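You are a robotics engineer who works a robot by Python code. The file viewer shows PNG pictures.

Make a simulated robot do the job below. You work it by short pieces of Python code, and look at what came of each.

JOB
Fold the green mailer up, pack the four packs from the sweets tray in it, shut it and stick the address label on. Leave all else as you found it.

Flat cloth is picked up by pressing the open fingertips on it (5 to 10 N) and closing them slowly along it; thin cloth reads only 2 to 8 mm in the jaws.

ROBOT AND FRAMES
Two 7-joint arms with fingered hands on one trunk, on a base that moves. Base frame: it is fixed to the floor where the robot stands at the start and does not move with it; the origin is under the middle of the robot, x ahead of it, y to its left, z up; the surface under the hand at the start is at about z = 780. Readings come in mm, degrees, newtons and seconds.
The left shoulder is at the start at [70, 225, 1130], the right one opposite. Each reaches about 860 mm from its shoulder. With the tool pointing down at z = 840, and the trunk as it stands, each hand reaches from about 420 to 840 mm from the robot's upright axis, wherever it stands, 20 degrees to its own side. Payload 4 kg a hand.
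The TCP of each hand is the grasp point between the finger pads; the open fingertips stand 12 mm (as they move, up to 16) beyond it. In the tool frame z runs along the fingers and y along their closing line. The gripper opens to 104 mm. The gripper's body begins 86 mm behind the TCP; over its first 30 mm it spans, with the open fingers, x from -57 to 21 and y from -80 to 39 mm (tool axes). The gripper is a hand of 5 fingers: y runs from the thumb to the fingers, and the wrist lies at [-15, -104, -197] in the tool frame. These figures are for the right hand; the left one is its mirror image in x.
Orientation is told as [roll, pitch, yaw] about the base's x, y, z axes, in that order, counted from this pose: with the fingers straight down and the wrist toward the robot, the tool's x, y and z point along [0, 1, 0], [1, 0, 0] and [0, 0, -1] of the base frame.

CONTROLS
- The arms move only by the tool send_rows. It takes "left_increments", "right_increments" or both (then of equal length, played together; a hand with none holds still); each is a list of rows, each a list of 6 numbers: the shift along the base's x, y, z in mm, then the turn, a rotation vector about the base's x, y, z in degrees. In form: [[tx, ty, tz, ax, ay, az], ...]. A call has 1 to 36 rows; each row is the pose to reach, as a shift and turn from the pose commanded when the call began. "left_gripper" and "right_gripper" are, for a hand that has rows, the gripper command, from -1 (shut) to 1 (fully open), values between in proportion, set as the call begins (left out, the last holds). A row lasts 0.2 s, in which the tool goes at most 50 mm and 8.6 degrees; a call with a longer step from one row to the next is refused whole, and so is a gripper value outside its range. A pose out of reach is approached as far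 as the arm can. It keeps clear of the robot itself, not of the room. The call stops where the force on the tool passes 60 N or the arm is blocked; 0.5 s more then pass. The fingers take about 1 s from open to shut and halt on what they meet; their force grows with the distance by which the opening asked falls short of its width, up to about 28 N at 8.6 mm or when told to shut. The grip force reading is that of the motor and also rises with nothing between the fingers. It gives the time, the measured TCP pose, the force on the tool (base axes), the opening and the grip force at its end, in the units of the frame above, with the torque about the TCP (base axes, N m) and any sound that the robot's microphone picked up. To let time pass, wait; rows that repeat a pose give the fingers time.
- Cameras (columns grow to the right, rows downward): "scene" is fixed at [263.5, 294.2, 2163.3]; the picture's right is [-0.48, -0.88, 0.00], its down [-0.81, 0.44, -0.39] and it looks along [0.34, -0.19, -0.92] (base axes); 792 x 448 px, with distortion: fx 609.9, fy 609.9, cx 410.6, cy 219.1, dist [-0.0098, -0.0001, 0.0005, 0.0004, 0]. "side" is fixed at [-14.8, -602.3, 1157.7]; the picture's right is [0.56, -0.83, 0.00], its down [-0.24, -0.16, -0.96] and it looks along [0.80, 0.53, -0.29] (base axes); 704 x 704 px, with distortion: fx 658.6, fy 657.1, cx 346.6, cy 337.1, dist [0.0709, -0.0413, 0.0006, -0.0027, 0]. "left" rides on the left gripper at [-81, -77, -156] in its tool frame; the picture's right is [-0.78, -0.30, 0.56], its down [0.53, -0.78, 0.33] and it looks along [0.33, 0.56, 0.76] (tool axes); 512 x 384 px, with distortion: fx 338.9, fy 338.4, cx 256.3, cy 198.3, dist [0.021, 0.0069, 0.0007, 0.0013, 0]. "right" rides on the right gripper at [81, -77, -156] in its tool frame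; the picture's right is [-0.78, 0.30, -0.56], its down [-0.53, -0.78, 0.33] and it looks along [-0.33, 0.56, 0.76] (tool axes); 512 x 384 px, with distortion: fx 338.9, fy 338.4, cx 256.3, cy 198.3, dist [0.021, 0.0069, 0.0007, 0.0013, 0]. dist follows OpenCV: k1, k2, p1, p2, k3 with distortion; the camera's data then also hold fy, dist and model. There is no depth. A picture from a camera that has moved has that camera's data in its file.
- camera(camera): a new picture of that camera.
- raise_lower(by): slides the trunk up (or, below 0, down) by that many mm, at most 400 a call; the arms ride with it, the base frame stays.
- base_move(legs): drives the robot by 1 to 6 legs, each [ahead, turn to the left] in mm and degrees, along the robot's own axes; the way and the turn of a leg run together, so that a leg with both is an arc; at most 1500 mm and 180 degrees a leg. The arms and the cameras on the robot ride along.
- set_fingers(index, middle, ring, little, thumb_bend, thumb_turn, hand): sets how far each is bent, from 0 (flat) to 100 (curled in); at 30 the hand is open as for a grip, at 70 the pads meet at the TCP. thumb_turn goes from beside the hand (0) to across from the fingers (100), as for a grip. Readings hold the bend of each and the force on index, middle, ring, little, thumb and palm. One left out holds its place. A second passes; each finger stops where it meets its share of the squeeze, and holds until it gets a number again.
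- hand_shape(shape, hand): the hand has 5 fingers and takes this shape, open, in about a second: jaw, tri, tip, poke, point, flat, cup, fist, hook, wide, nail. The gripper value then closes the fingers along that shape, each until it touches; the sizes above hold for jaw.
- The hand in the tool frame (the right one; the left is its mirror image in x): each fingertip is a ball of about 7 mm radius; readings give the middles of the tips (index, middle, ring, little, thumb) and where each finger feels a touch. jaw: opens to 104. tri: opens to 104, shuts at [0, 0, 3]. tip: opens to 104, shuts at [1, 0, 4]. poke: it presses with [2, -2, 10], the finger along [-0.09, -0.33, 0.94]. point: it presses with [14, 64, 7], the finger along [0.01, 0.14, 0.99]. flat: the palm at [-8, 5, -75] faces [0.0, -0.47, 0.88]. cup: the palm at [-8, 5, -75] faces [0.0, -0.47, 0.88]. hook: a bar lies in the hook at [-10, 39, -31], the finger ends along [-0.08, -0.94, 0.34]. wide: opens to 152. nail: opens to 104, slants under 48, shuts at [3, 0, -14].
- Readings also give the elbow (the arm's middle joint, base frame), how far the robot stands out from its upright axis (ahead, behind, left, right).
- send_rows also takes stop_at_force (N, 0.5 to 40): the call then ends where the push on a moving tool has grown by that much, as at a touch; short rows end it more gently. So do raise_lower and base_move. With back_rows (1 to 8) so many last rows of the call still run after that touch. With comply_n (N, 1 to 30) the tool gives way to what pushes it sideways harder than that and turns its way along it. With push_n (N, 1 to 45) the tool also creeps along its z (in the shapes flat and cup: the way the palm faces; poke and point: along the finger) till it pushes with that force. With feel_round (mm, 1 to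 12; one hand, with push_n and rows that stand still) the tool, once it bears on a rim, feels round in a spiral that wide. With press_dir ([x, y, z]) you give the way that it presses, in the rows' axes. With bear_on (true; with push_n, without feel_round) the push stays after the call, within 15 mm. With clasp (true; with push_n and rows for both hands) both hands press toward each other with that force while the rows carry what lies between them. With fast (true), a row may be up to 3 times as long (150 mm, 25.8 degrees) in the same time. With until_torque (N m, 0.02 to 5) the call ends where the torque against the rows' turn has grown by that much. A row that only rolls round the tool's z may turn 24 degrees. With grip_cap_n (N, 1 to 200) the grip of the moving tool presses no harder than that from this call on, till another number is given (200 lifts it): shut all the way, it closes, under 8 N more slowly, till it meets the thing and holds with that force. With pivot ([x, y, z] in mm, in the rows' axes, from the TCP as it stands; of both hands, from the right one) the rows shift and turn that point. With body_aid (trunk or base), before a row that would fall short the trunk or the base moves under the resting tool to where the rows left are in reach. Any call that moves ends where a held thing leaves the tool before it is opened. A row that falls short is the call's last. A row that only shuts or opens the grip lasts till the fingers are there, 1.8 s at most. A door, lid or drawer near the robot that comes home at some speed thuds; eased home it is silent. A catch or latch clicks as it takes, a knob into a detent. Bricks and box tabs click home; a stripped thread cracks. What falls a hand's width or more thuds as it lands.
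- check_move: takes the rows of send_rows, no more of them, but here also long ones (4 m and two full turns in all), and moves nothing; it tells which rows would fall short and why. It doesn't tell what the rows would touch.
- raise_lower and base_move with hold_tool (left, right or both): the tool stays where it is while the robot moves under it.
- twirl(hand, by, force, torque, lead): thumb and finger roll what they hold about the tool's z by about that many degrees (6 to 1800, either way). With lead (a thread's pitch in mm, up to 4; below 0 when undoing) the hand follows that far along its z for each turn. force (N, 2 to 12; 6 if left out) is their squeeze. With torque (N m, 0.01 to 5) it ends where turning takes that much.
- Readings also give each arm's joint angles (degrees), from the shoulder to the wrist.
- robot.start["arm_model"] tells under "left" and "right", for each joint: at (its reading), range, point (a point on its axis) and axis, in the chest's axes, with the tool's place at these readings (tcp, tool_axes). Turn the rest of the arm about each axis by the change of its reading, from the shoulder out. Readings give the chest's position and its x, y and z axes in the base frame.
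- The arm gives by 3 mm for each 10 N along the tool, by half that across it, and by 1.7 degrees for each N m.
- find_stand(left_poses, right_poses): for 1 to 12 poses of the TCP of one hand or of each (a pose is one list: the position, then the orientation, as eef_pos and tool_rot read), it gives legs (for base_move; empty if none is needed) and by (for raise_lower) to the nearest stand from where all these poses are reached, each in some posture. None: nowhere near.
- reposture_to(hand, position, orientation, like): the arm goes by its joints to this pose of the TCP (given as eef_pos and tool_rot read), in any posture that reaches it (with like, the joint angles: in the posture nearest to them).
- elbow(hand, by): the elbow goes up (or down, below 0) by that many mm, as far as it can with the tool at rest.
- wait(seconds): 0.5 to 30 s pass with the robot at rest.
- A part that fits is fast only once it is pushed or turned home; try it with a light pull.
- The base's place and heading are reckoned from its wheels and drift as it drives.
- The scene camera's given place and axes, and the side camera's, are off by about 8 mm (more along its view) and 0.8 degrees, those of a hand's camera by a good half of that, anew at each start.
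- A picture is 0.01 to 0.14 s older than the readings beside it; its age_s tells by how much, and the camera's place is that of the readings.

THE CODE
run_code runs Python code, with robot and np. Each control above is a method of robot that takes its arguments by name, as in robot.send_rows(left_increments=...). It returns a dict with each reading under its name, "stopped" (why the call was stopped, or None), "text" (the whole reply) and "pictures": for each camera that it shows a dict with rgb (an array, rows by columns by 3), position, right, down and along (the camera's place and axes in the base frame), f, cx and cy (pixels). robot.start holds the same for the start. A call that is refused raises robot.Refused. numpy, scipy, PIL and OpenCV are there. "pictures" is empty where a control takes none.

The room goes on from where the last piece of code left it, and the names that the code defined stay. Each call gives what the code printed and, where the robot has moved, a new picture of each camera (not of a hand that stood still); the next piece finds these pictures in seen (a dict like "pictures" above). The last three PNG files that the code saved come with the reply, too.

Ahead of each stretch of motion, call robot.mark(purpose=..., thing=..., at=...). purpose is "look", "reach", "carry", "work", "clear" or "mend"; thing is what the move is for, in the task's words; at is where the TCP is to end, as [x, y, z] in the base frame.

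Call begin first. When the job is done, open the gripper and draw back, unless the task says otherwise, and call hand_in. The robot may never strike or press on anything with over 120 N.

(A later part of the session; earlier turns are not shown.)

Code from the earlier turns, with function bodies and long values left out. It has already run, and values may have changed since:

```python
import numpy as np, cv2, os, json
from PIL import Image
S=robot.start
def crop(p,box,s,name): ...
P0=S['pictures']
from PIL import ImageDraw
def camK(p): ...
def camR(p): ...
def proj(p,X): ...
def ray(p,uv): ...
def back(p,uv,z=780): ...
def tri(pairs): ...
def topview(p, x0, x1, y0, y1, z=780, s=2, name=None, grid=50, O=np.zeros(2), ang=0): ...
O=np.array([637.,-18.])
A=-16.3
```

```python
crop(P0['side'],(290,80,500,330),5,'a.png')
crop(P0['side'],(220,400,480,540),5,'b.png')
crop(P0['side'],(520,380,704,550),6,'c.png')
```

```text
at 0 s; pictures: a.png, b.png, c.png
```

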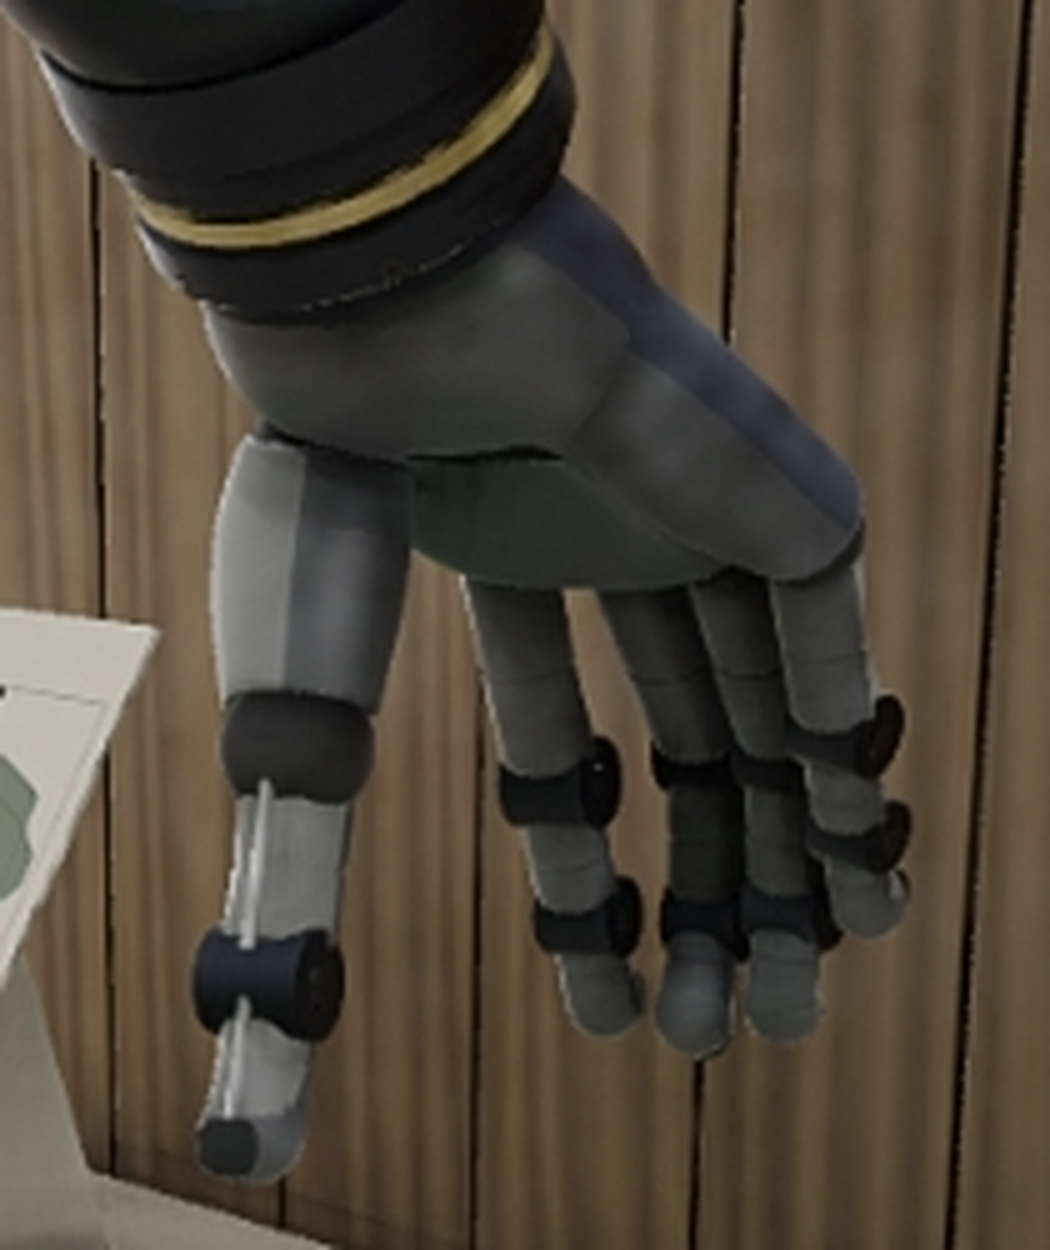

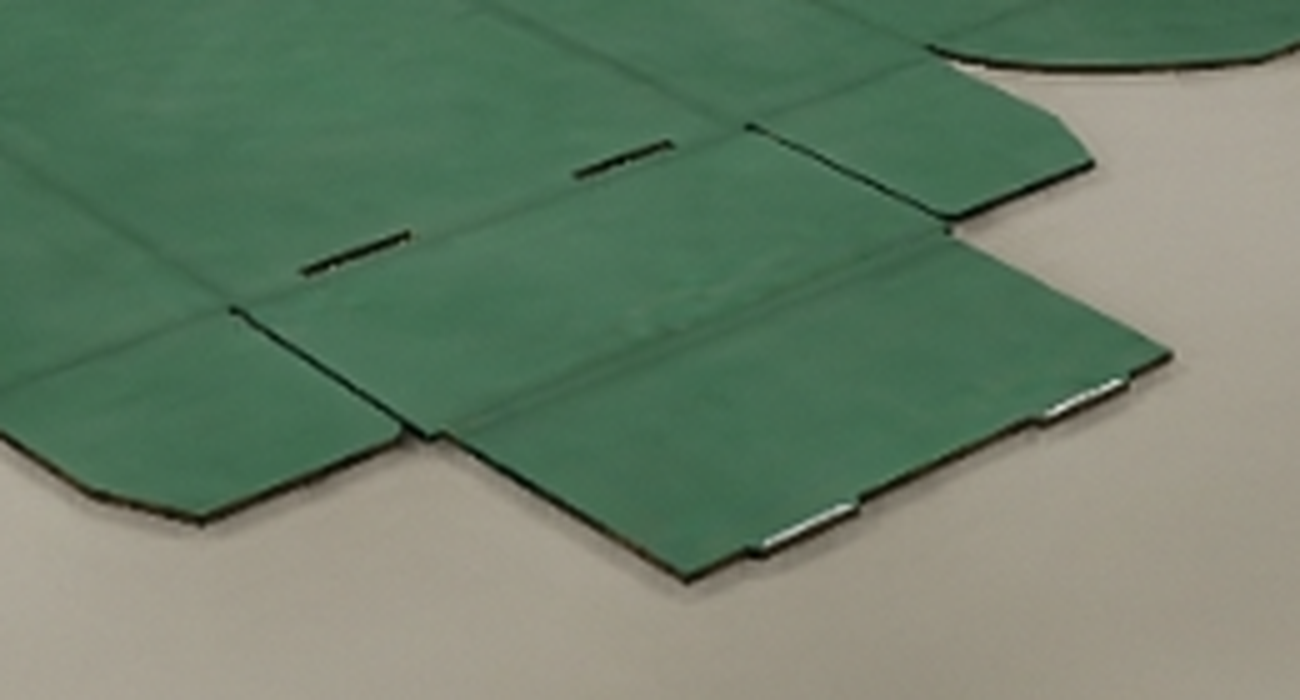

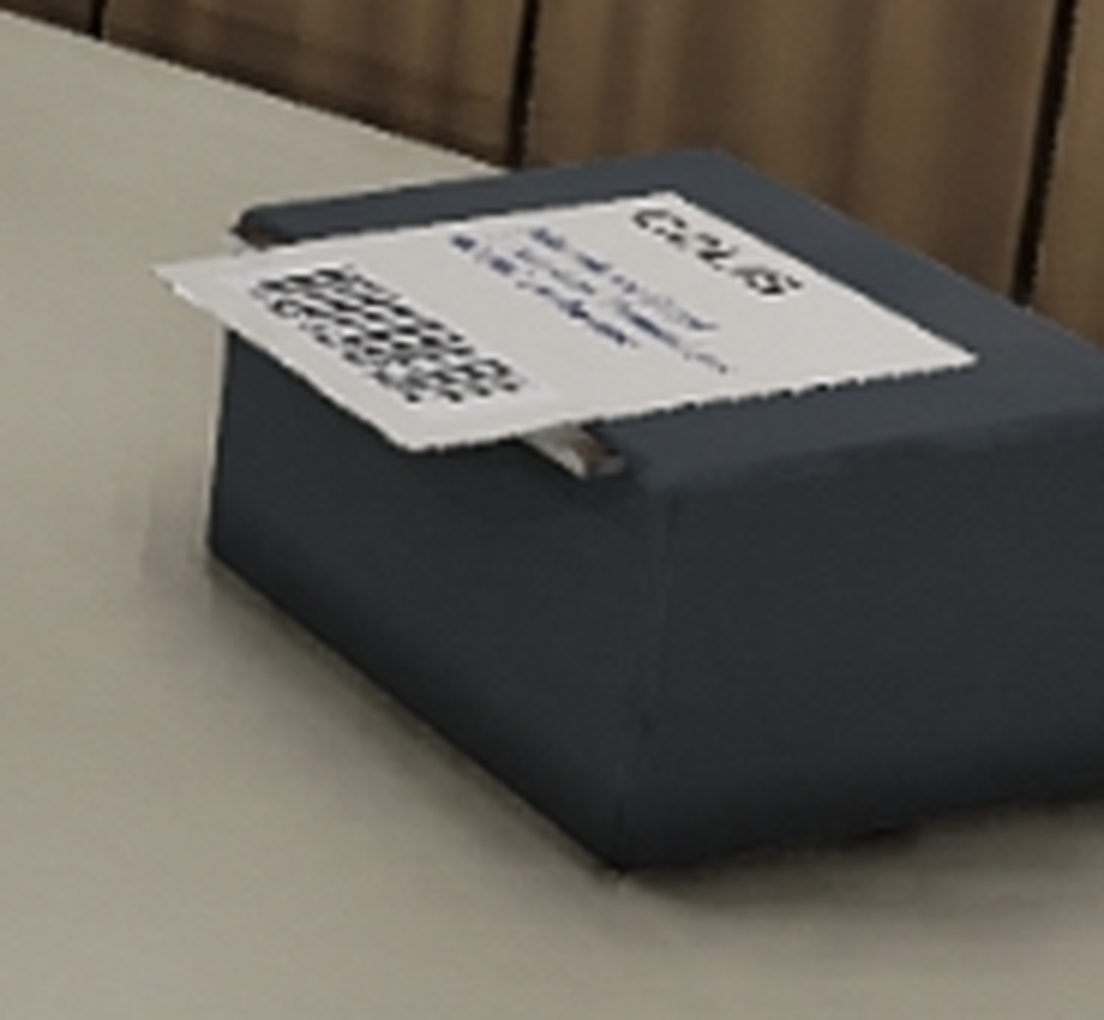

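```python
lib=r'''
import numpy as np, cv2
from scipy.spatial.transform import Rotation as Rot
from scipy.optimize import least_squares
from scipy.ndimage import map_coordinates, gaussian_filter
from PIL import Image, ImageDraw
DIM=dict(a=82.,b=126.,bw=123.,Hf=78.,Hb=78.,E=78.,Hs=77.,T=7.,Hi=76.5,ai0=80.,ai1=76.5,L=158.,bl=116.,W=69.,K=72.,bk=111.,sv=121.,su0=26.5,su1=60.5,w1=69.,w2=128.,w3=152.,e1=52.,e2=5.,e3=18.)
ANG=['front','back','lid','tuck','wL','wR','eFL','eFR','eBL','eBR','sL','sR','tL','tR','iL','iR']
def Tm(R=np.eye(3),t=(0,0,0)):
    M=np.eye(4);M[:3,:3]=R;M[:3,3]=t;return M
def hinge(p,d,ang):
    # local frame: origin p, x=d (outward), z up, folded up by ang
    d=np.array([d[0],d[1],0.]);z=np.array([0,0,1.]);y=np.cross(z,d)
    c,s=np.cos(np.radians(ang)),np.sin(np.radians(ang))
    return Tm(np.c_[c*d+s*z,y,-s*d+c*z],(p[0],p[1],0))
def panels(st,D=None):
    D=D or DIM
    g=lambda k:st.get(k,0.)
    B=Tm(Rot.from_euler('xyz',[g('roll'),g('pitch'),g('yaw')],degrees=True).as_matrix(),(g('x'),g('y'),g('z')))
    a,b,bw=D['a'],D['b'],D['bw'];P={}
    P['base']=(B,[(-a,-b),(a,-b),(a,b),(-a,b)],[0,0,0,0])
    F=B@hinge((-a,0),(-1,0),g('front'));H=D['Hf']
    P['front']=(F,[(0,-bw),(H,-bw),(H,-12),(H-9,-6),(H-9,6),(H,12),(H,bw),(0,bw)],[0,1,0,0,0,1,0,0])
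    Bk=B@hinge((a,0),(1,0),g('back'));Hb=D['Hb']
    P['back']=(Bk,[(0,-bw),(Hb,-bw),(Hb,bw),(0,bw)],[0,0,0,0])
    for nm,Fr,sg,h in(('eFL',F,-1,H),('eFR',F,1,H),('eBL',Bk,1,Hb),('eBR',Bk,-1,Hb)):
        M=Fr@hinge((0,sg*bw),(0,sg),g(nm));E=D['E']
        pts=[(0,3.5),(E-3,3.5),(E,7),(E,h-D['e3']),(D['e1'],h-D['e2']),(0,h-1.5)]
        P[nm]=(M,[(x,-sg*y) for x,y in pts],[2,0,1,1,1,0])
    for s,sg in(('L',1),('R',-1)):
        M=B@hinge((0,sg*b),(0,sg),g('s'+s));P['s'+s]=(M,[(0,-a-1),(D['Hs'],-a-1),(D['Hs'],a+1),(0,a+1)],[2,0,2,0])
        M=M@hinge((D['Hs'],0),(1,0),g('t'+s));P['t'+s]=(M,[(0,-D['ai0']),(D['T'],-D['ai0']),(D['T'],D['ai0']),(0,D['ai0'])],[0,0,0,0])
        M=M@hinge((D['T'],0),(1,0),g('i'+s));Hi=D['Hi']
        P['i'+s]=(M,[(0,-D['ai0']),(Hi,-D['ai1']),(Hi,-58),(Hi+3.5,-57),(Hi+3.5,-30),(Hi,-29),(Hi,29),(Hi+3.5,30),(Hi+3.5,57),(Hi,58),(Hi,D['ai1']),(0,D['ai0'])],[1,1,0,0,0,1,0,0,0,1,1,0])
    Ld=Bk@hinge((Hb,0),(1,0),g('lid'));L,bl=D['L'],D['bl']
    P['lid']=(Ld,[(0,-bl),(L,-bl),(L,bl),(0,bl)],[0,0,0,0])
    K,bk=D['K'],D['bk']
    P['tuck']=(Ld@hinge((L,0),(1,0),g('tuck')),[(0,-bk),(K-22,-bk),(K-6,-bk+6),(K,-bk+22),(K,bk-22),(K-6,bk-6),(K-22,bk),(0,bk)],[1,0,0,1,0,0,1,0])
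    for s,sg in(('L',1),('R',-1)):
        W=D['W'];pts=[(0,2),(15,6),(35,21),(53,43),(W,D['w1']),(W,D['w2']),(0,D['w3'])]
        P['w'+s]=(Ld@hinge((0,sg*bl),(0,sg),g('w'+s)),[(x,-sg*y) for x,y in pts],[0,0,0,0,1,1,0])
    return P
def ppts(M,pts,z=0.):
    q=np.array([(x,y,z,1.) for x,y in pts]);return (q@M.T)[:,:3]
def slots(st,D=None):
    D=D or DIM;B=panels(st,D)['base'][0]
    return [ppts(B,[(su*D['su0'],sv*D['sv']),(su*D['su1'],sv*D['sv'])]) for sv in(1,-1) for su in(1,-1)]
'''
open('lib1.py','w').write(lib);exec(lib)
def avgpic(c,n=6):
    ps=[robot.camera(camera=c)['pictures'][c] for i in range(n)]
    p=dict(ps[0]);p['rgb']=np.mean([q['rgb'].astype(float) for q in ps],0).round().astype(np.uint8);return p
PA={c:avgpic(c) for c in['scene','side','left','right']}
def adj(p,d):
    # d: 3 shift (camera axes, mm), 3 rot (camera axes, deg)
    q=dict(p);R=camR(p);q['position']=p['position']+np.array(d[:3])@R
    R2=Rot.from_rotvec(np.radians(d[3:6])).as_matrix().T@R
    U,_,V=np.linalg.svd(R2);R2=U@V
    q['right'],q['down'],q['along']=R2;return q
def overlay(p,st,box=None,s=3,name='o.png',extra=[],D=None,skip=()):
    if box is None: box=(0,0,p['rgb'].shape[1],p['rgb'].shape[0])
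    I=Image.fromarray(p['rgb']).crop(box);I=I.resize((int(I.width*s),int(I.height*s)),Image.BICUBIC)
    d=ImageDraw.Draw(I,'RGBA')
    f=lambda X:[tuple(q) for q in (proj(p,X)+.5-np.array(box[:2]))*s]
    if st:
        for k,(M,pts,fl) in panels(st,D).items():
            if k in skip: continue
            X=ppts(M,pts+pts[:1])
            if ((X-p['position'])@p['along']).min()<20: continue
            d.line(f(X),fill=(255,40,255,170),width=1)
        for X in slots(st,D): d.line(f(X),fill=(255,255,0,200))
    for X in extra:
        X=np.atleast_2d(X)
        if len(X)==1:
            (u,v),=f(X);d.ellipse([u-3,v-3,u+3,v+3],outline=(255,0,0))
        else: d.line(f(X),fill=(0,255,255,220))
    if name:I.save(name)
    return I
crop(PA['side'],(100,330,520,530),3.5,'a.png')
crop(PA['left'],(190,10,512,384),3.5,'b.png')
crop(PA['right'],(0,0,240,240),5,'c.png')
```

```text
at 0 s; pictures: a.png, b.png, c.png
```

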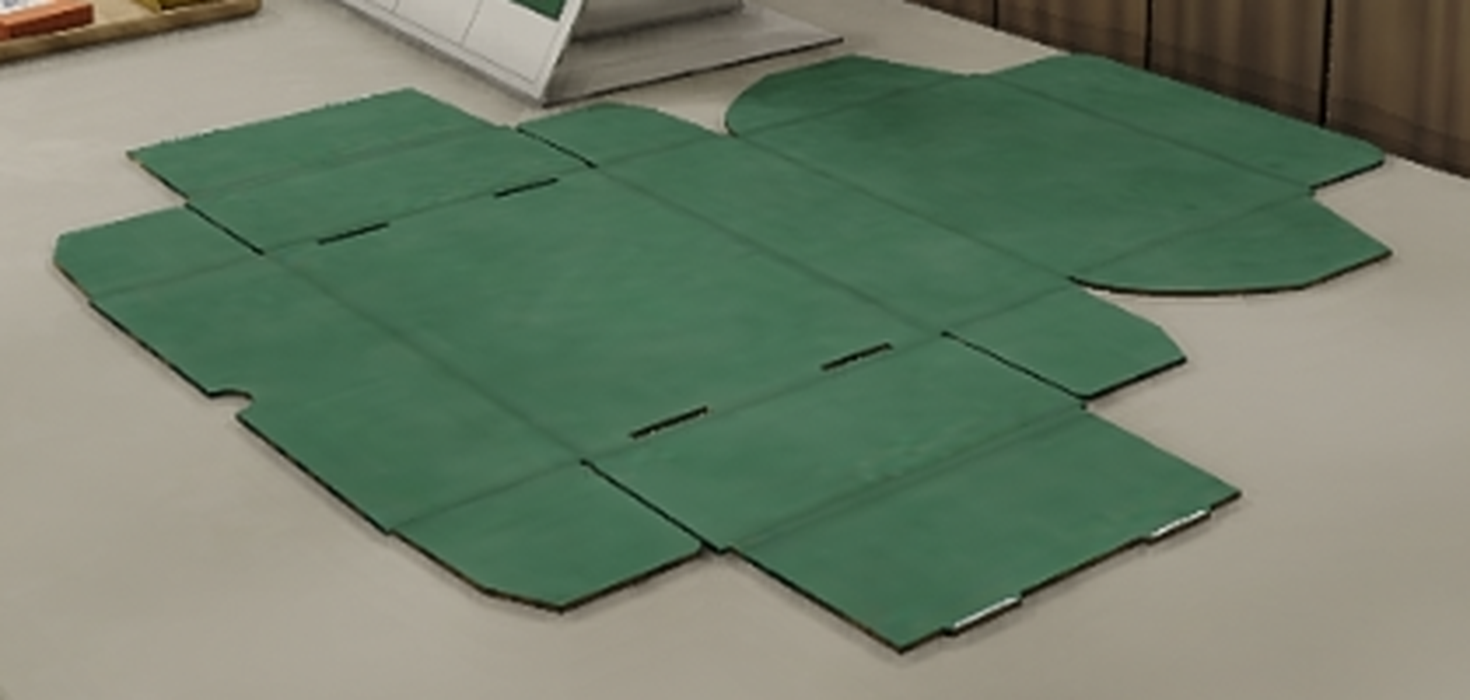

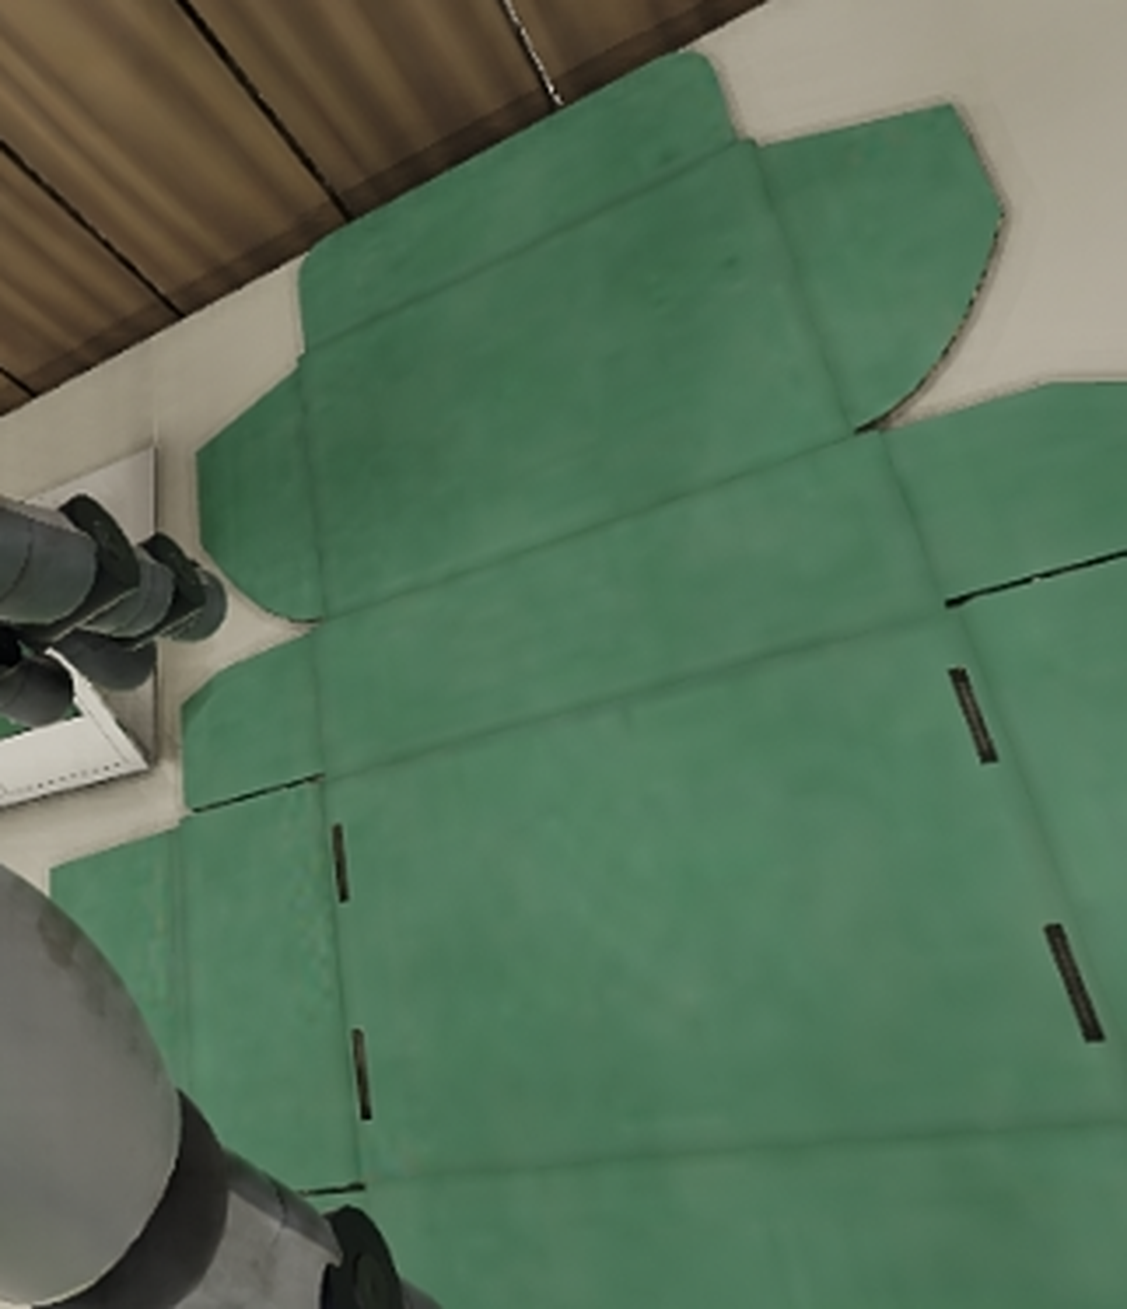

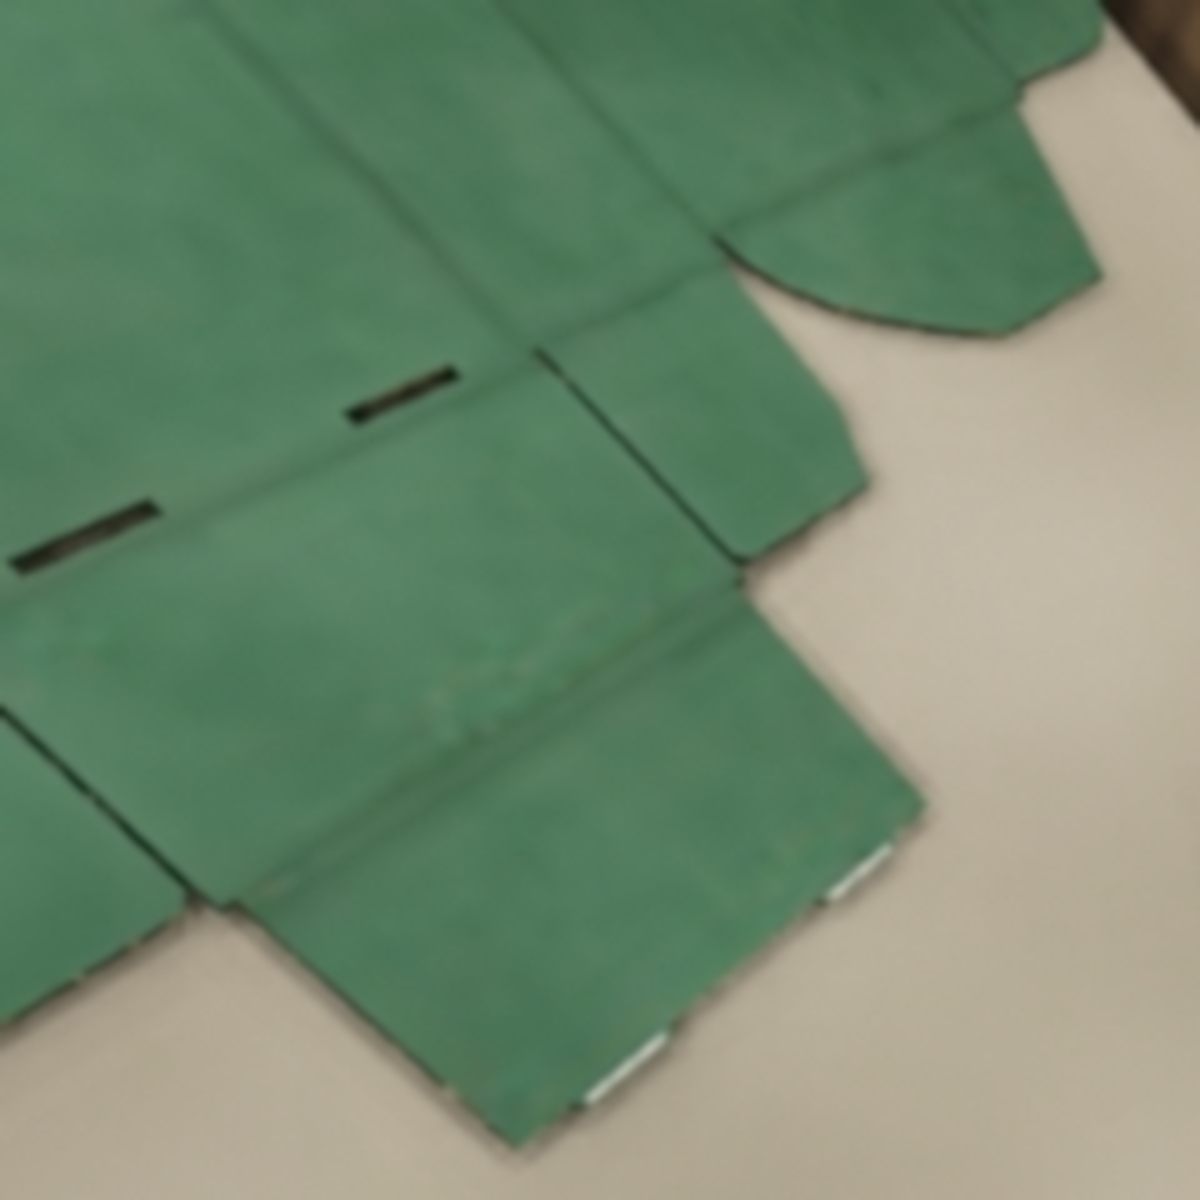

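```python
R0=np.array([[0,1,0],[1,0,0],[0,0,-1.]]).T
def toolR(rpy): return Rot.from_euler('xyz',rpy,degrees=True).as_matrix()@R0
def toolrpy(R): return Rot.from_matrix(R@R0.T).as_euler('xyz',degrees=True)
def tips(r,h): return np.array(r[h+'_eef_pos'])+np.array(r[h+'_fingertips'])@toolR(r[h+'_tool_rot']).T
def feat(st,D=None):
    D=D or DIM;P=panels(st,D);F={}
    sl=slots(st,D)
    for nm,X in zip(['LB','LF','RB','RF'],sl): F['s'+nm+'i']=X[0];F['s'+nm+'o']=X[1];F['s'+nm]=X.mean(0)
    for k,(M,pts,fl) in P.items():
        for i,X in enumerate(ppts(M,pts)): F[k+str(i)]=X
    B=P['base'][0]
    for nm,su,sv in(('LB',1,1),('LF',-1,1),('RB',1,-1),('RF',-1,-1)): F['c'+nm]=ppts(B,[(su*(D['a']+2),sv*(D['bw']+.5))])[0]
    return F
def cv(x0,y0,s,d): return {k:np.array([x0+v[0]/s-.5,y0+v[1]/s-.5]) for k,v in d.items()}
# iL: local y = z x d = -u for left ; iR: local y=+u
obs={'side':cv(100,330,3.5,dict(sLFo=(319,242),sLFi=(386,226),sLBi=(497,195),sLBo=(557,180),sRFo=(632,436),sRFi=(707,410),sRBi=(823,368),sRBo=(890,346),iR1=(902,648),iR10=(1241,492),iL10=(126,153),iL1=(412,88),wR5=(1391,251),wR4=(1305,284),wL5=(858,56),eFR3=(560,605),eFR4=(483,588),eBR3=(1185,358),eBR4=(1160,324),eFL3=(60,236),eFL4=(53,260),front6=(389,529),front1=(90,300),cRF=(583,461),cRB=(943,332),cLF=(263,252),cLB=(596,167))),
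'left':cv(190,10,3.5,dict(sLBo=(338,825),sLBi=(344,901),sLFi=(358,1030),sLFo=(366,1119),sRBo=(957,669),sRBi=(990,762),sRFi=(1053,925),sRFo=(1095,1040),iL1=(50,870),wL5=(197,454),wR5=(951,103),wR4=(1001,210),cLB=(324,776),cRB=(947,604),cLF=(364,1187),eBL3=(183,705),eBR4=(1045,381),lid1=(754,141),lid2=(300,356))),
'right':cv(0,0,5,dict(sRBo=(455,371),sRBi=(350,419),sRFi=(155,506),sRFo=(15,569),iR10=(925,802),iR1=(516,1147),wR5=(1103,275),wR4=(1005,333),eBR3=(869,483),eBR4=(838,402),cRB=(535,349))),
'scene':cv(320,110,4,dict(iL1=(58,598),iL10=(97,838),iR1=(1030,652),wL5=(167,267),wR5=(713,165),wR4=(734,243),sLB=(334,594),sLF=(362,730),eFR3=(924,779),eBR3=(798,357),eFL3=(260,912),cLB=(315,536),cLF=(367,798)))}
tr=tips(S,'right');tl=tips(S,'left')
tipobs=[('side',tr[i],np.array([290+u/5-.5,80+v/5-.5]),1.) for i,(u,v) in enumerate([(600,997),(693,1018),(783,1003),(868,900),(255,1135)])]
tipobs+=[('side',tl[4],np.array([150+255/6-.5,180+205/6-.5]),1.),('left',tl[0],np.array([190+190/3.5-.5,10+603/3.5-.5]),1.5),('scene',tr[0],np.array([320+1262/4-.5,110+448/4-.5]),1.)]
for c,X,uv,sg in tipobs: print(c,np.round(proj(PA[c],X)-uv,1))
cams=['scene','side','left','right']
dk=['a','bw','Hf','E','Hi','ai1','L','bl','W','sv','su0','su1','w1','w2','e1','e2','e3']
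ak=['front','back','lid','wL','wR','eFL','eFR','eBL','eBR','sL','sR']
def unpack(x):
    cd={c:x[6*i:6*i+6] for i,c in enumerate(cams)};j=24
    st=dict(x=x[j],y=x[j+1],z=x[j+2],yaw=x[j+3]);j+=4
    D=dict(DIM)
    for k in dk: D[k]=DIM[k]+x[j];j+=1
    for k in ak: st[k]=x[j];j+=1
    return cd,st,D
def res(x):
    cd,st,D=unpack(x);F=feat(st,D);r=[]
    for c in cams:
        p=adj(PA[c],cd[c]);k=1 if c in('scene','side') else .55
        for n,uv in obs[c].items(): r+=list((proj(p,F[n])-uv)/.5)
        r+=list(cd[c][:3]/(k*np.array([5,5,8.])))+list(cd[c][3:]/(k*.55))
        for cc,X,uv,sg in tipobs:
            if cc==c: r+=list((proj(p,X)-uv)/sg)
    r+=[(st['z']-783)/4]+list(x[28:28+len(dk)]/3)+[st[k]/3 for k in ak]
    return np.array(r)
x0=np.r_[np.zeros(24),637,-18,783,-16.3,np.zeros(len(dk)+len(ak))]
sol=least_squares(res,x0,loss='soft_l1')
cd,st,D=unpack(sol.x);sd=np.sqrt(np.diag(np.linalg.inv(sol.jac.T@sol.jac)))
np.set_printoptions(precision=2,suppress=True,linewidth=160)
print(cd);print({k:round(v,1) for k,v in st.items()},sd[24:28],sd[-len(ak):]);print({k:round(v,1) for k,v in D.items()});print(np.sqrt(np.mean(sol.fun**2)))
F=feat(st,D)
for c in cams:
    p=adj(PA[c],cd[c]);print(c,{n:tuple(np.round(proj(p,F[n])-uv,1)) for n,uv in obs[c].items() if np.abs(proj(p,F[n])-uv).max()>.8})
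overlay(adj(PA['side'],cd['side']),st,(100,330,520,530),3.5,'a.png',D=D)
overlay(adj(PA['left'],cd['left']),st,(190,10,512,384),3.5,'b.png',D=D)
```

```text
side [-6.   0.8]
side [-7.4  0.5]
side [-7.8  1.5]
side [-8.9  0.2]
side [-8.6 -0.3]
side [-6.5  2.8]
left [-5.7 -0.7]
scene [-5.5 -8.8]
{'scene': array([ -0.47,  -1.2 , -19.59,   0.52,  -0.69,  -0.6 ]), 'side': array([-2.95, -1.28,  0.58, -0.19, -0.36, -0.07]), 'left': array([-3.11, -1.04, 12.67,  0.15, -0.12, -0.56]), 'right': array([ 0.38, -1.12,  3.8 , -0.21, -0.02,  0.09])}
{'x': np.float64(645.4), 'y': np.float64(-15.1), 'z': np.float64(781.9), 'yaw': np.float64(-16.2), 'front': np.float64(-0.1), 'back': np.float64(-0.0), 'lid': np.float64(-0.5), 'wL': np.float64(-0.2), 'wR': np.float64(1.0), 'eFL': np.float64(-0.3), 'eFR': np.float64(-0.1), 'eBL': np.float64(-1.1), 'eBR': np.float64(-0.3), 'sL': np.float64(-0.3), 'sR': np.float64(-0.1)} [1.73 1.37 1.44 0.16] [0.51 1.1  1.57 1.44 1.32 0.7  0.62 1.33 1.14 0.31 0.24]
{'a': np.float64(81.6), 'b': 126.0, 'bw': np.float64(122.8), 'Hf': np.float64(76.4), 'Hb': 78.0, 'E': np.float64(76.4), 'Hs': 77.0, 'T': 7.0, 'Hi': np.float64(74.6), 'ai0': 80.0, 'ai1': np.float64(75.7), 'L': np.float64(158.9), 'bl': np.float64(114.8), 'W': np.float64(67.5), 'K': 72.0, 'bk': 111.0, 'sv': np.float64(119.3), 'su0': np.float64(26.8), 'su1': np.float64(59.9), 'w1': np.float64(70.7), 'w2': np.float64(128.7), 'w3': 152.0, 'e1': np.float64(51.0), 'e2': np.float64(4.9), 'e3': np.float64(18.0)}
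0.6610197933416797
scene {}
side {'wL5': (np.float64(-1.7), np.float64(0.2))}
left {}
right {}
at 0 s; pictures: a.png, b.png
```

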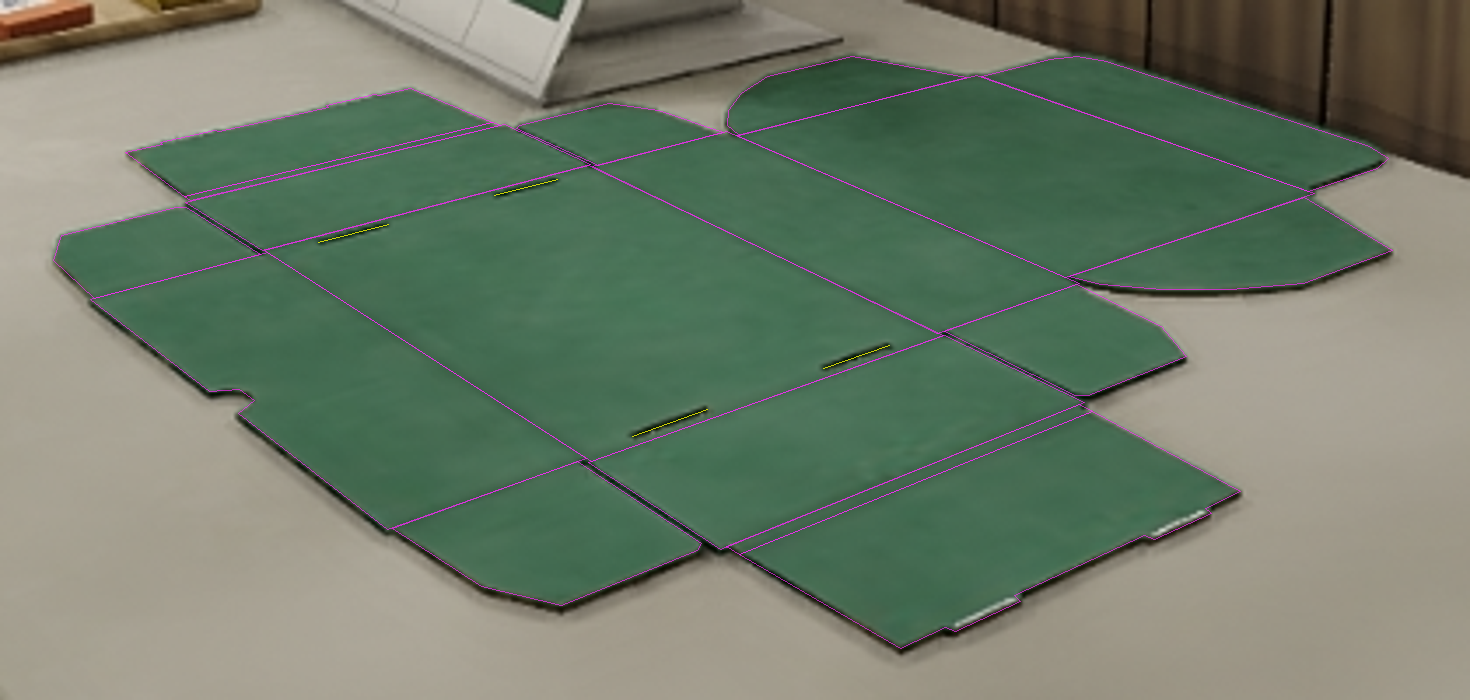

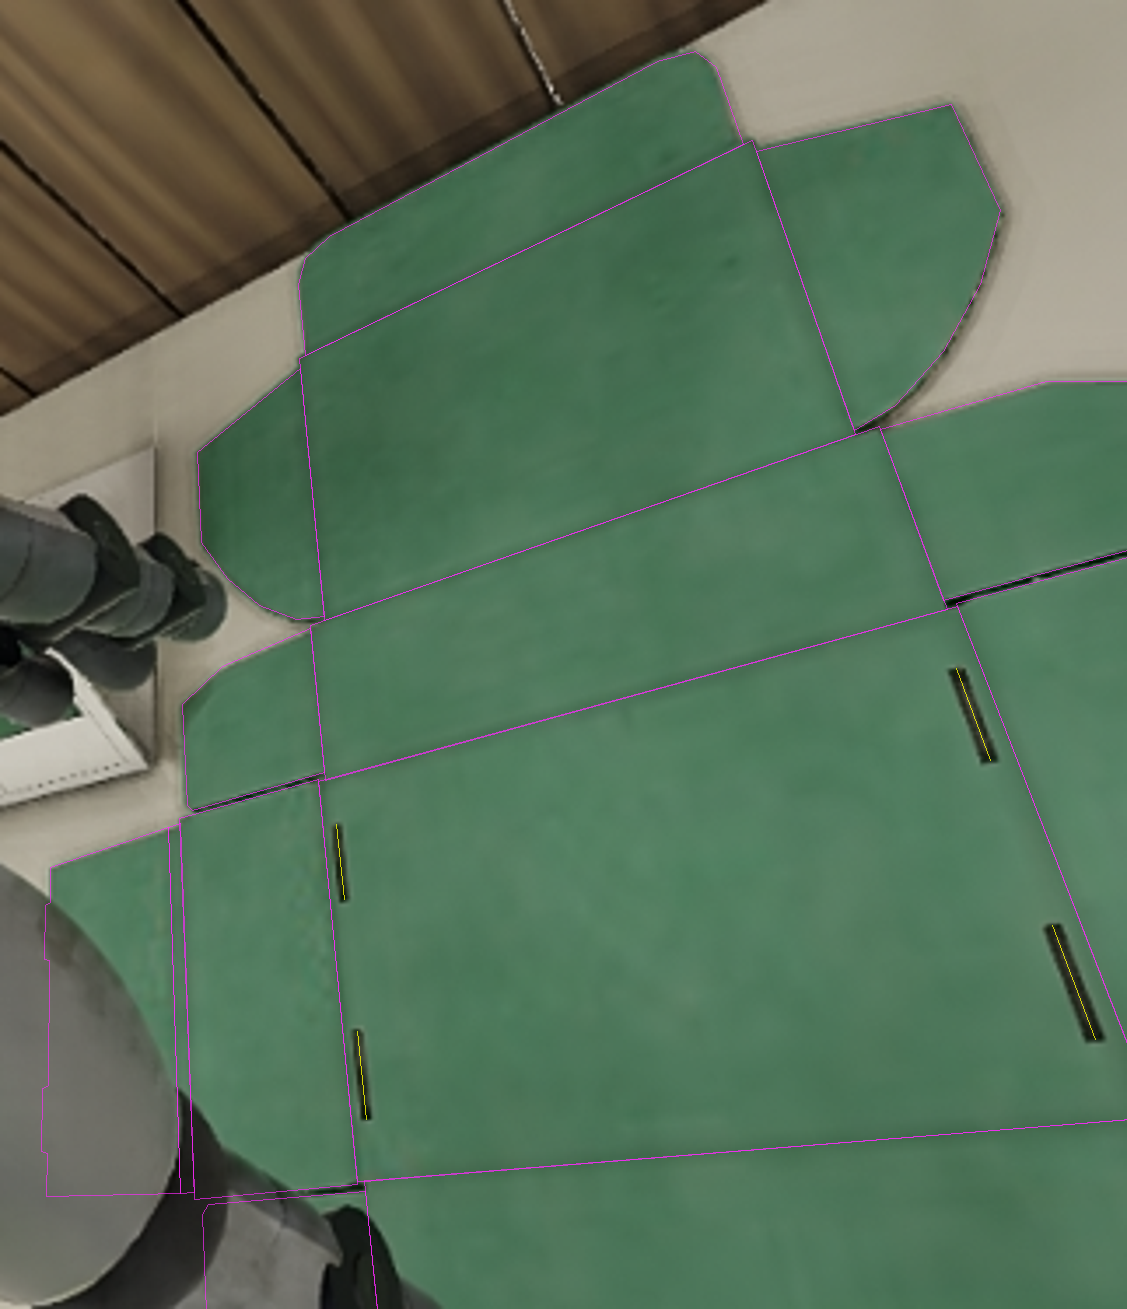

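```python
DIM.update(D);DIM.update(b=125.3,Hs=77.,T=6.5,Hi=75.8,Hb=77.8)
CD={c:cd[c].copy() for c in cams}
ST=dict(x=st['x'],y=st['y'],z=st['z'],yaw=st['yaw'])
def cal(p,c): return adj(p,CD[c])
def cropb(p,box,s,gain=1.):
    im=Image.fromarray(np.clip(255*(p['rgb']/255.)**(1/gain),0,255).astype(np.uint8)).crop(box)
    return im.resize((int(im.width*s),int(im.height*s)),Image.BICUBIC)
def hstack(ims,name):
    W=sum(i.width for i in ims);H=max(i.height for i in ims);I=Image.new('RGB',(W,H));x=0
    for i in ims: I.paste(i,(x,0));x+=i.width
    I.save(name)
hstack([cropb(PA['side'],(320,260,370,325),12,1.7),cropb(PA['side'],(425,205,485,300),10,1.9)],'a.png')
hstack([cropb(PA['left'],(150,130,265,230),8,1.8),cropb(PA['side'],(175,180,215,230),12,1.7)],'b.png')
hstack([cropb(PA['left'],(220,320,330,384),7,1.8),cropb(PA['right'],(180,310,290,384),6,1.8)],'c.png')
```

```text
at 0 s; pictures: a.png, b.png, c.png
```

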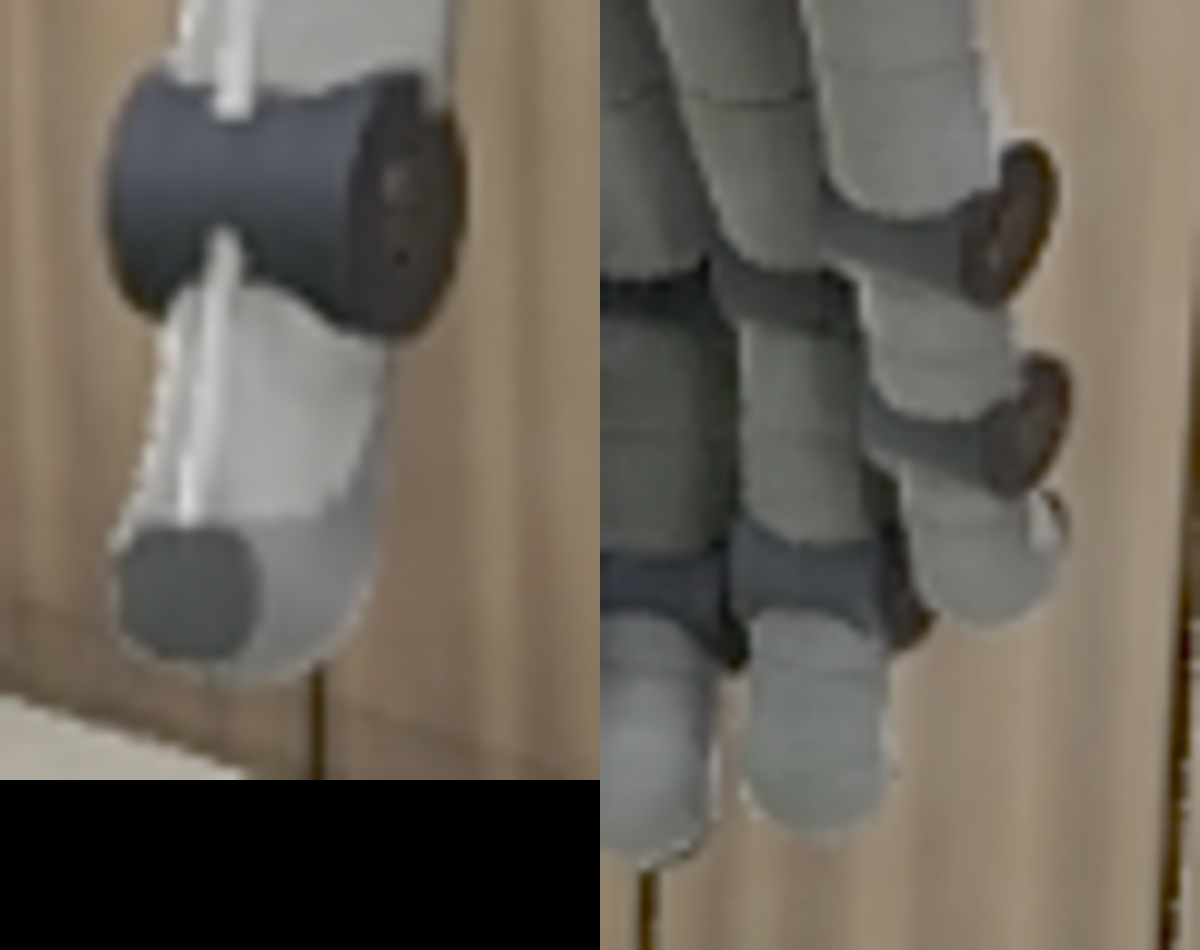

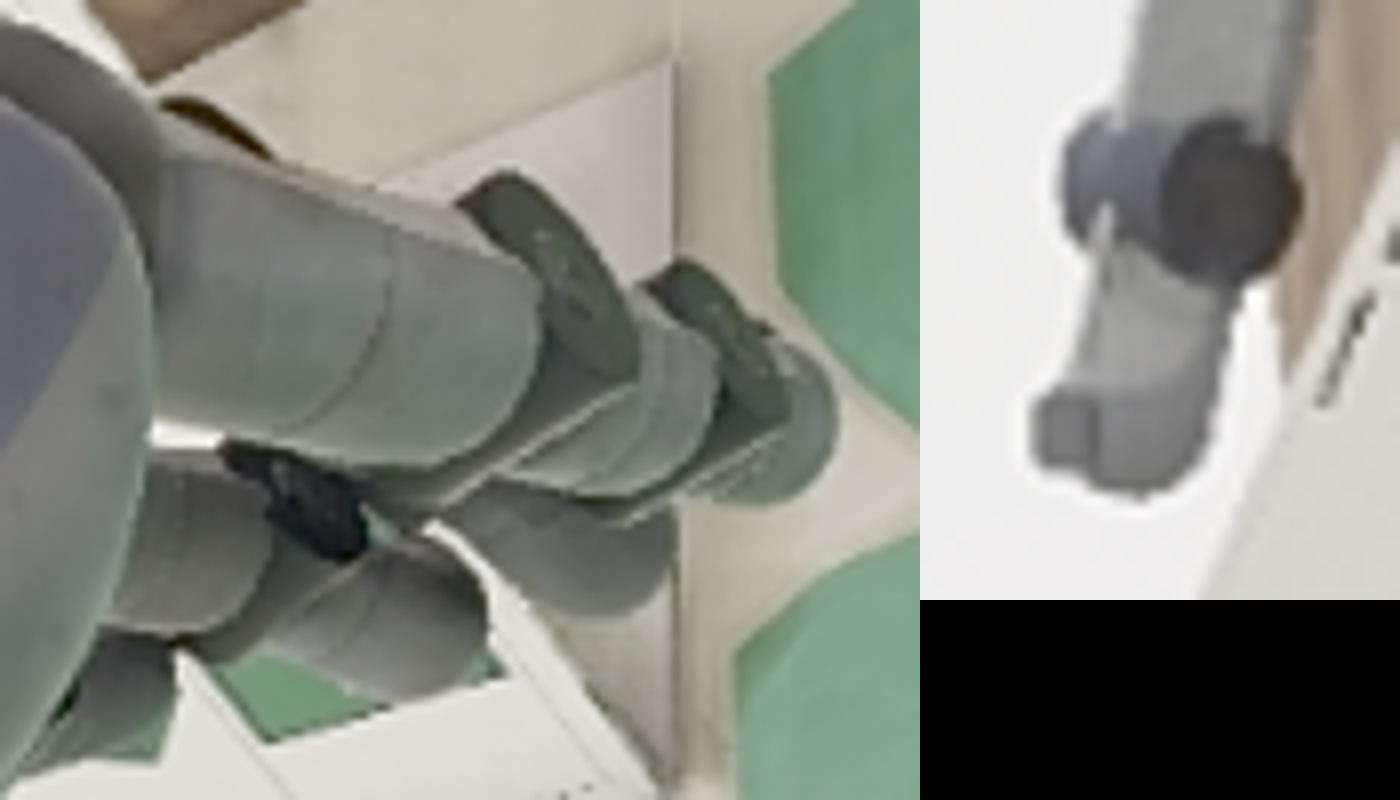

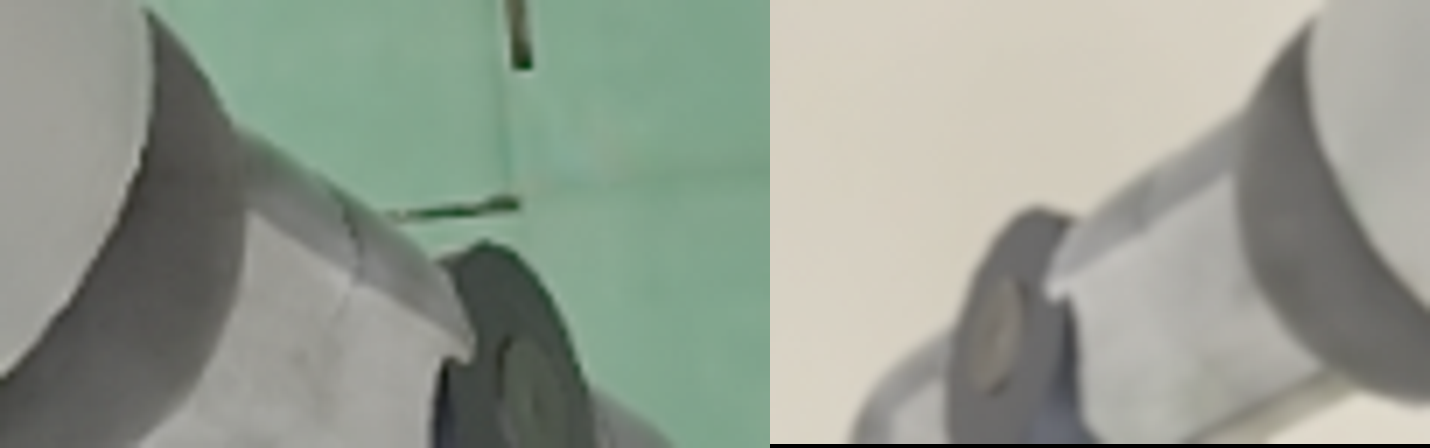

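```python
def on_tool_plane(p,uv,r,h,xp):
    Rt=toolR(r[h+'_tool_rot']);t=np.array(r[h+'_eef_pos'])
    o=Rt.T@(p['position']-t);d=Rt.T@ray(p,uv)[0]
    return o+d*(xp-o[0])/d[0]
ps=cal(PA['side'],'side')
for nm,(u,v),xp in [('th tip',(255,1135),0),('th IP',(270,983),0),('th MCP',(297,748),0),('th CMC',(320,450),0),('ix tip',(600,997),6),('ix DIP',(586,922),7),('ix PIP',(558,790),9),('ix base',(515,580),12),('mid tip',(693,1018),-11),('mid DIP',(706,925),-11),('mid PIP',(700,772),-11),('mid base',(645,590),-10),('lit tip',(868,900),-42.4),('lit DIP',(858,840),-44),('lit PIP',(845,740),-45),('lit base',(815,575),-47),('knuckle',(860,510),-50),('ring yellow L',(138,205),-15),('ring yellow R',(550,45),-15)]:
    print(nm,on_tool_plane(ps,[290+u/5-.5,80+v/5-.5],S,'right',xp))
lib2=r'''
AM=robot.start['arm_model']
def fk(h,q):
    m=AM[h];T=np.eye(4);pts=[]
    for i in range(7):
        a=np.array(m['axis'][i]);a=a/np.linalg.norm(a);p=np.array(m['point'][i])
        pts.append(T[:3,:3]@p+T[:3,3])
        Rj=Rot.from_rotvec(a*np.radians(q[i]-m['at'][i])).as_matrix()
        T=T@Tm(Rj,p-Rj@p)
    return T[:3,:3]@np.array(m['tcp'])+T[:3,3],T[:3,:3]@np.array(m['tool_axes']).T,np.array(pts)
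def chest(r): return np.array(r['chest position']),np.array(r['chest axes']).T
def ik(h,pos,R,q0,ch,w=0.02):
    c,C=ch;pl=C.T@(np.array(pos)-c);Rl=C.T@R
    lo,hi=np.array(AM[h]['range']).T
    q0=np.clip(q0,lo+.5,hi-.5)
    def f(q):
        p,Rq,_=fk(h,q)
        return np.r_[p-pl,3*np.degrees(Rot.from_matrix(Rq@Rl.T).as_rotvec()),w*(q-q0),0.3*np.maximum(0,np.maximum(lo+10-q,q-hi+10))*.2]
    s=least_squares(f,q0,bounds=(lo,hi),max_nfev=60)
    p,Rq,pts=fk(h,s.x)
    return s.x,np.linalg.norm(s.fun[:3]),np.linalg.norm(s.fun[3:6])/3,pts@C.T+c
'''
exec(lib2)
for h in('left','right'):
    p,R,pts=fk(h,S[h+'_joint angles']);print(p,toolrpy(R),np.linalg.norm(pts[3]-pts[1]),np.linalg.norm(pts[5]-pts[3]))
# scene objects
psn=cal(PA['scene'],'scene')
O=np.array([ST['x'],ST['y']]);A=ST['yaw']
topview(psn,-350,450,-600,900,z=780,s=1,name='a.png',O=O,ang=A,grid=50)
```

```text
th tip [  0.   -58.88   2.45]
th IP [  0.   -54.91 -19.52]
th MCP [  0.   -47.89 -52.73]
th CMC [  0.   -42.03 -93.95]
ix tip [ 6.   55.62  2.22]
ix DIP [  7.    51.68 -11.53]
ix PIP [  9.    44.32 -35.02]
ix base [ 12.    33.7  -70.35]
mid tip [-11.    58.05   4.37]
mid DIP [-11.    61.64 -11.32]
mid PIP [-11.    57.27 -38.08]
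mid base [-10.    37.53 -69.48]
lit tip [-42.4   58.02 -19.26]
lit DIP [-44.    49.32 -30.5 ]
lit PIP [-45.    40.25 -47.64]
lit base [-47.    22.21 -74.43]
knuckle [-50.    30.51 -83.61]
ring yellow L [ -15.   -104.37 -125.11]
ring yellow R [ -15.     -5.62 -148.48]
[584.75 -15.92 -53.6 ] [ 0.04 -0.   -0.06] 330.5643950828284 310.69214732423234
[ 428.93 -332.94  -85.57] [ 0.04 -0.07 -0.01] 330.6198112482646 310.6300210861791
at 0 s; pictures: a.png
```

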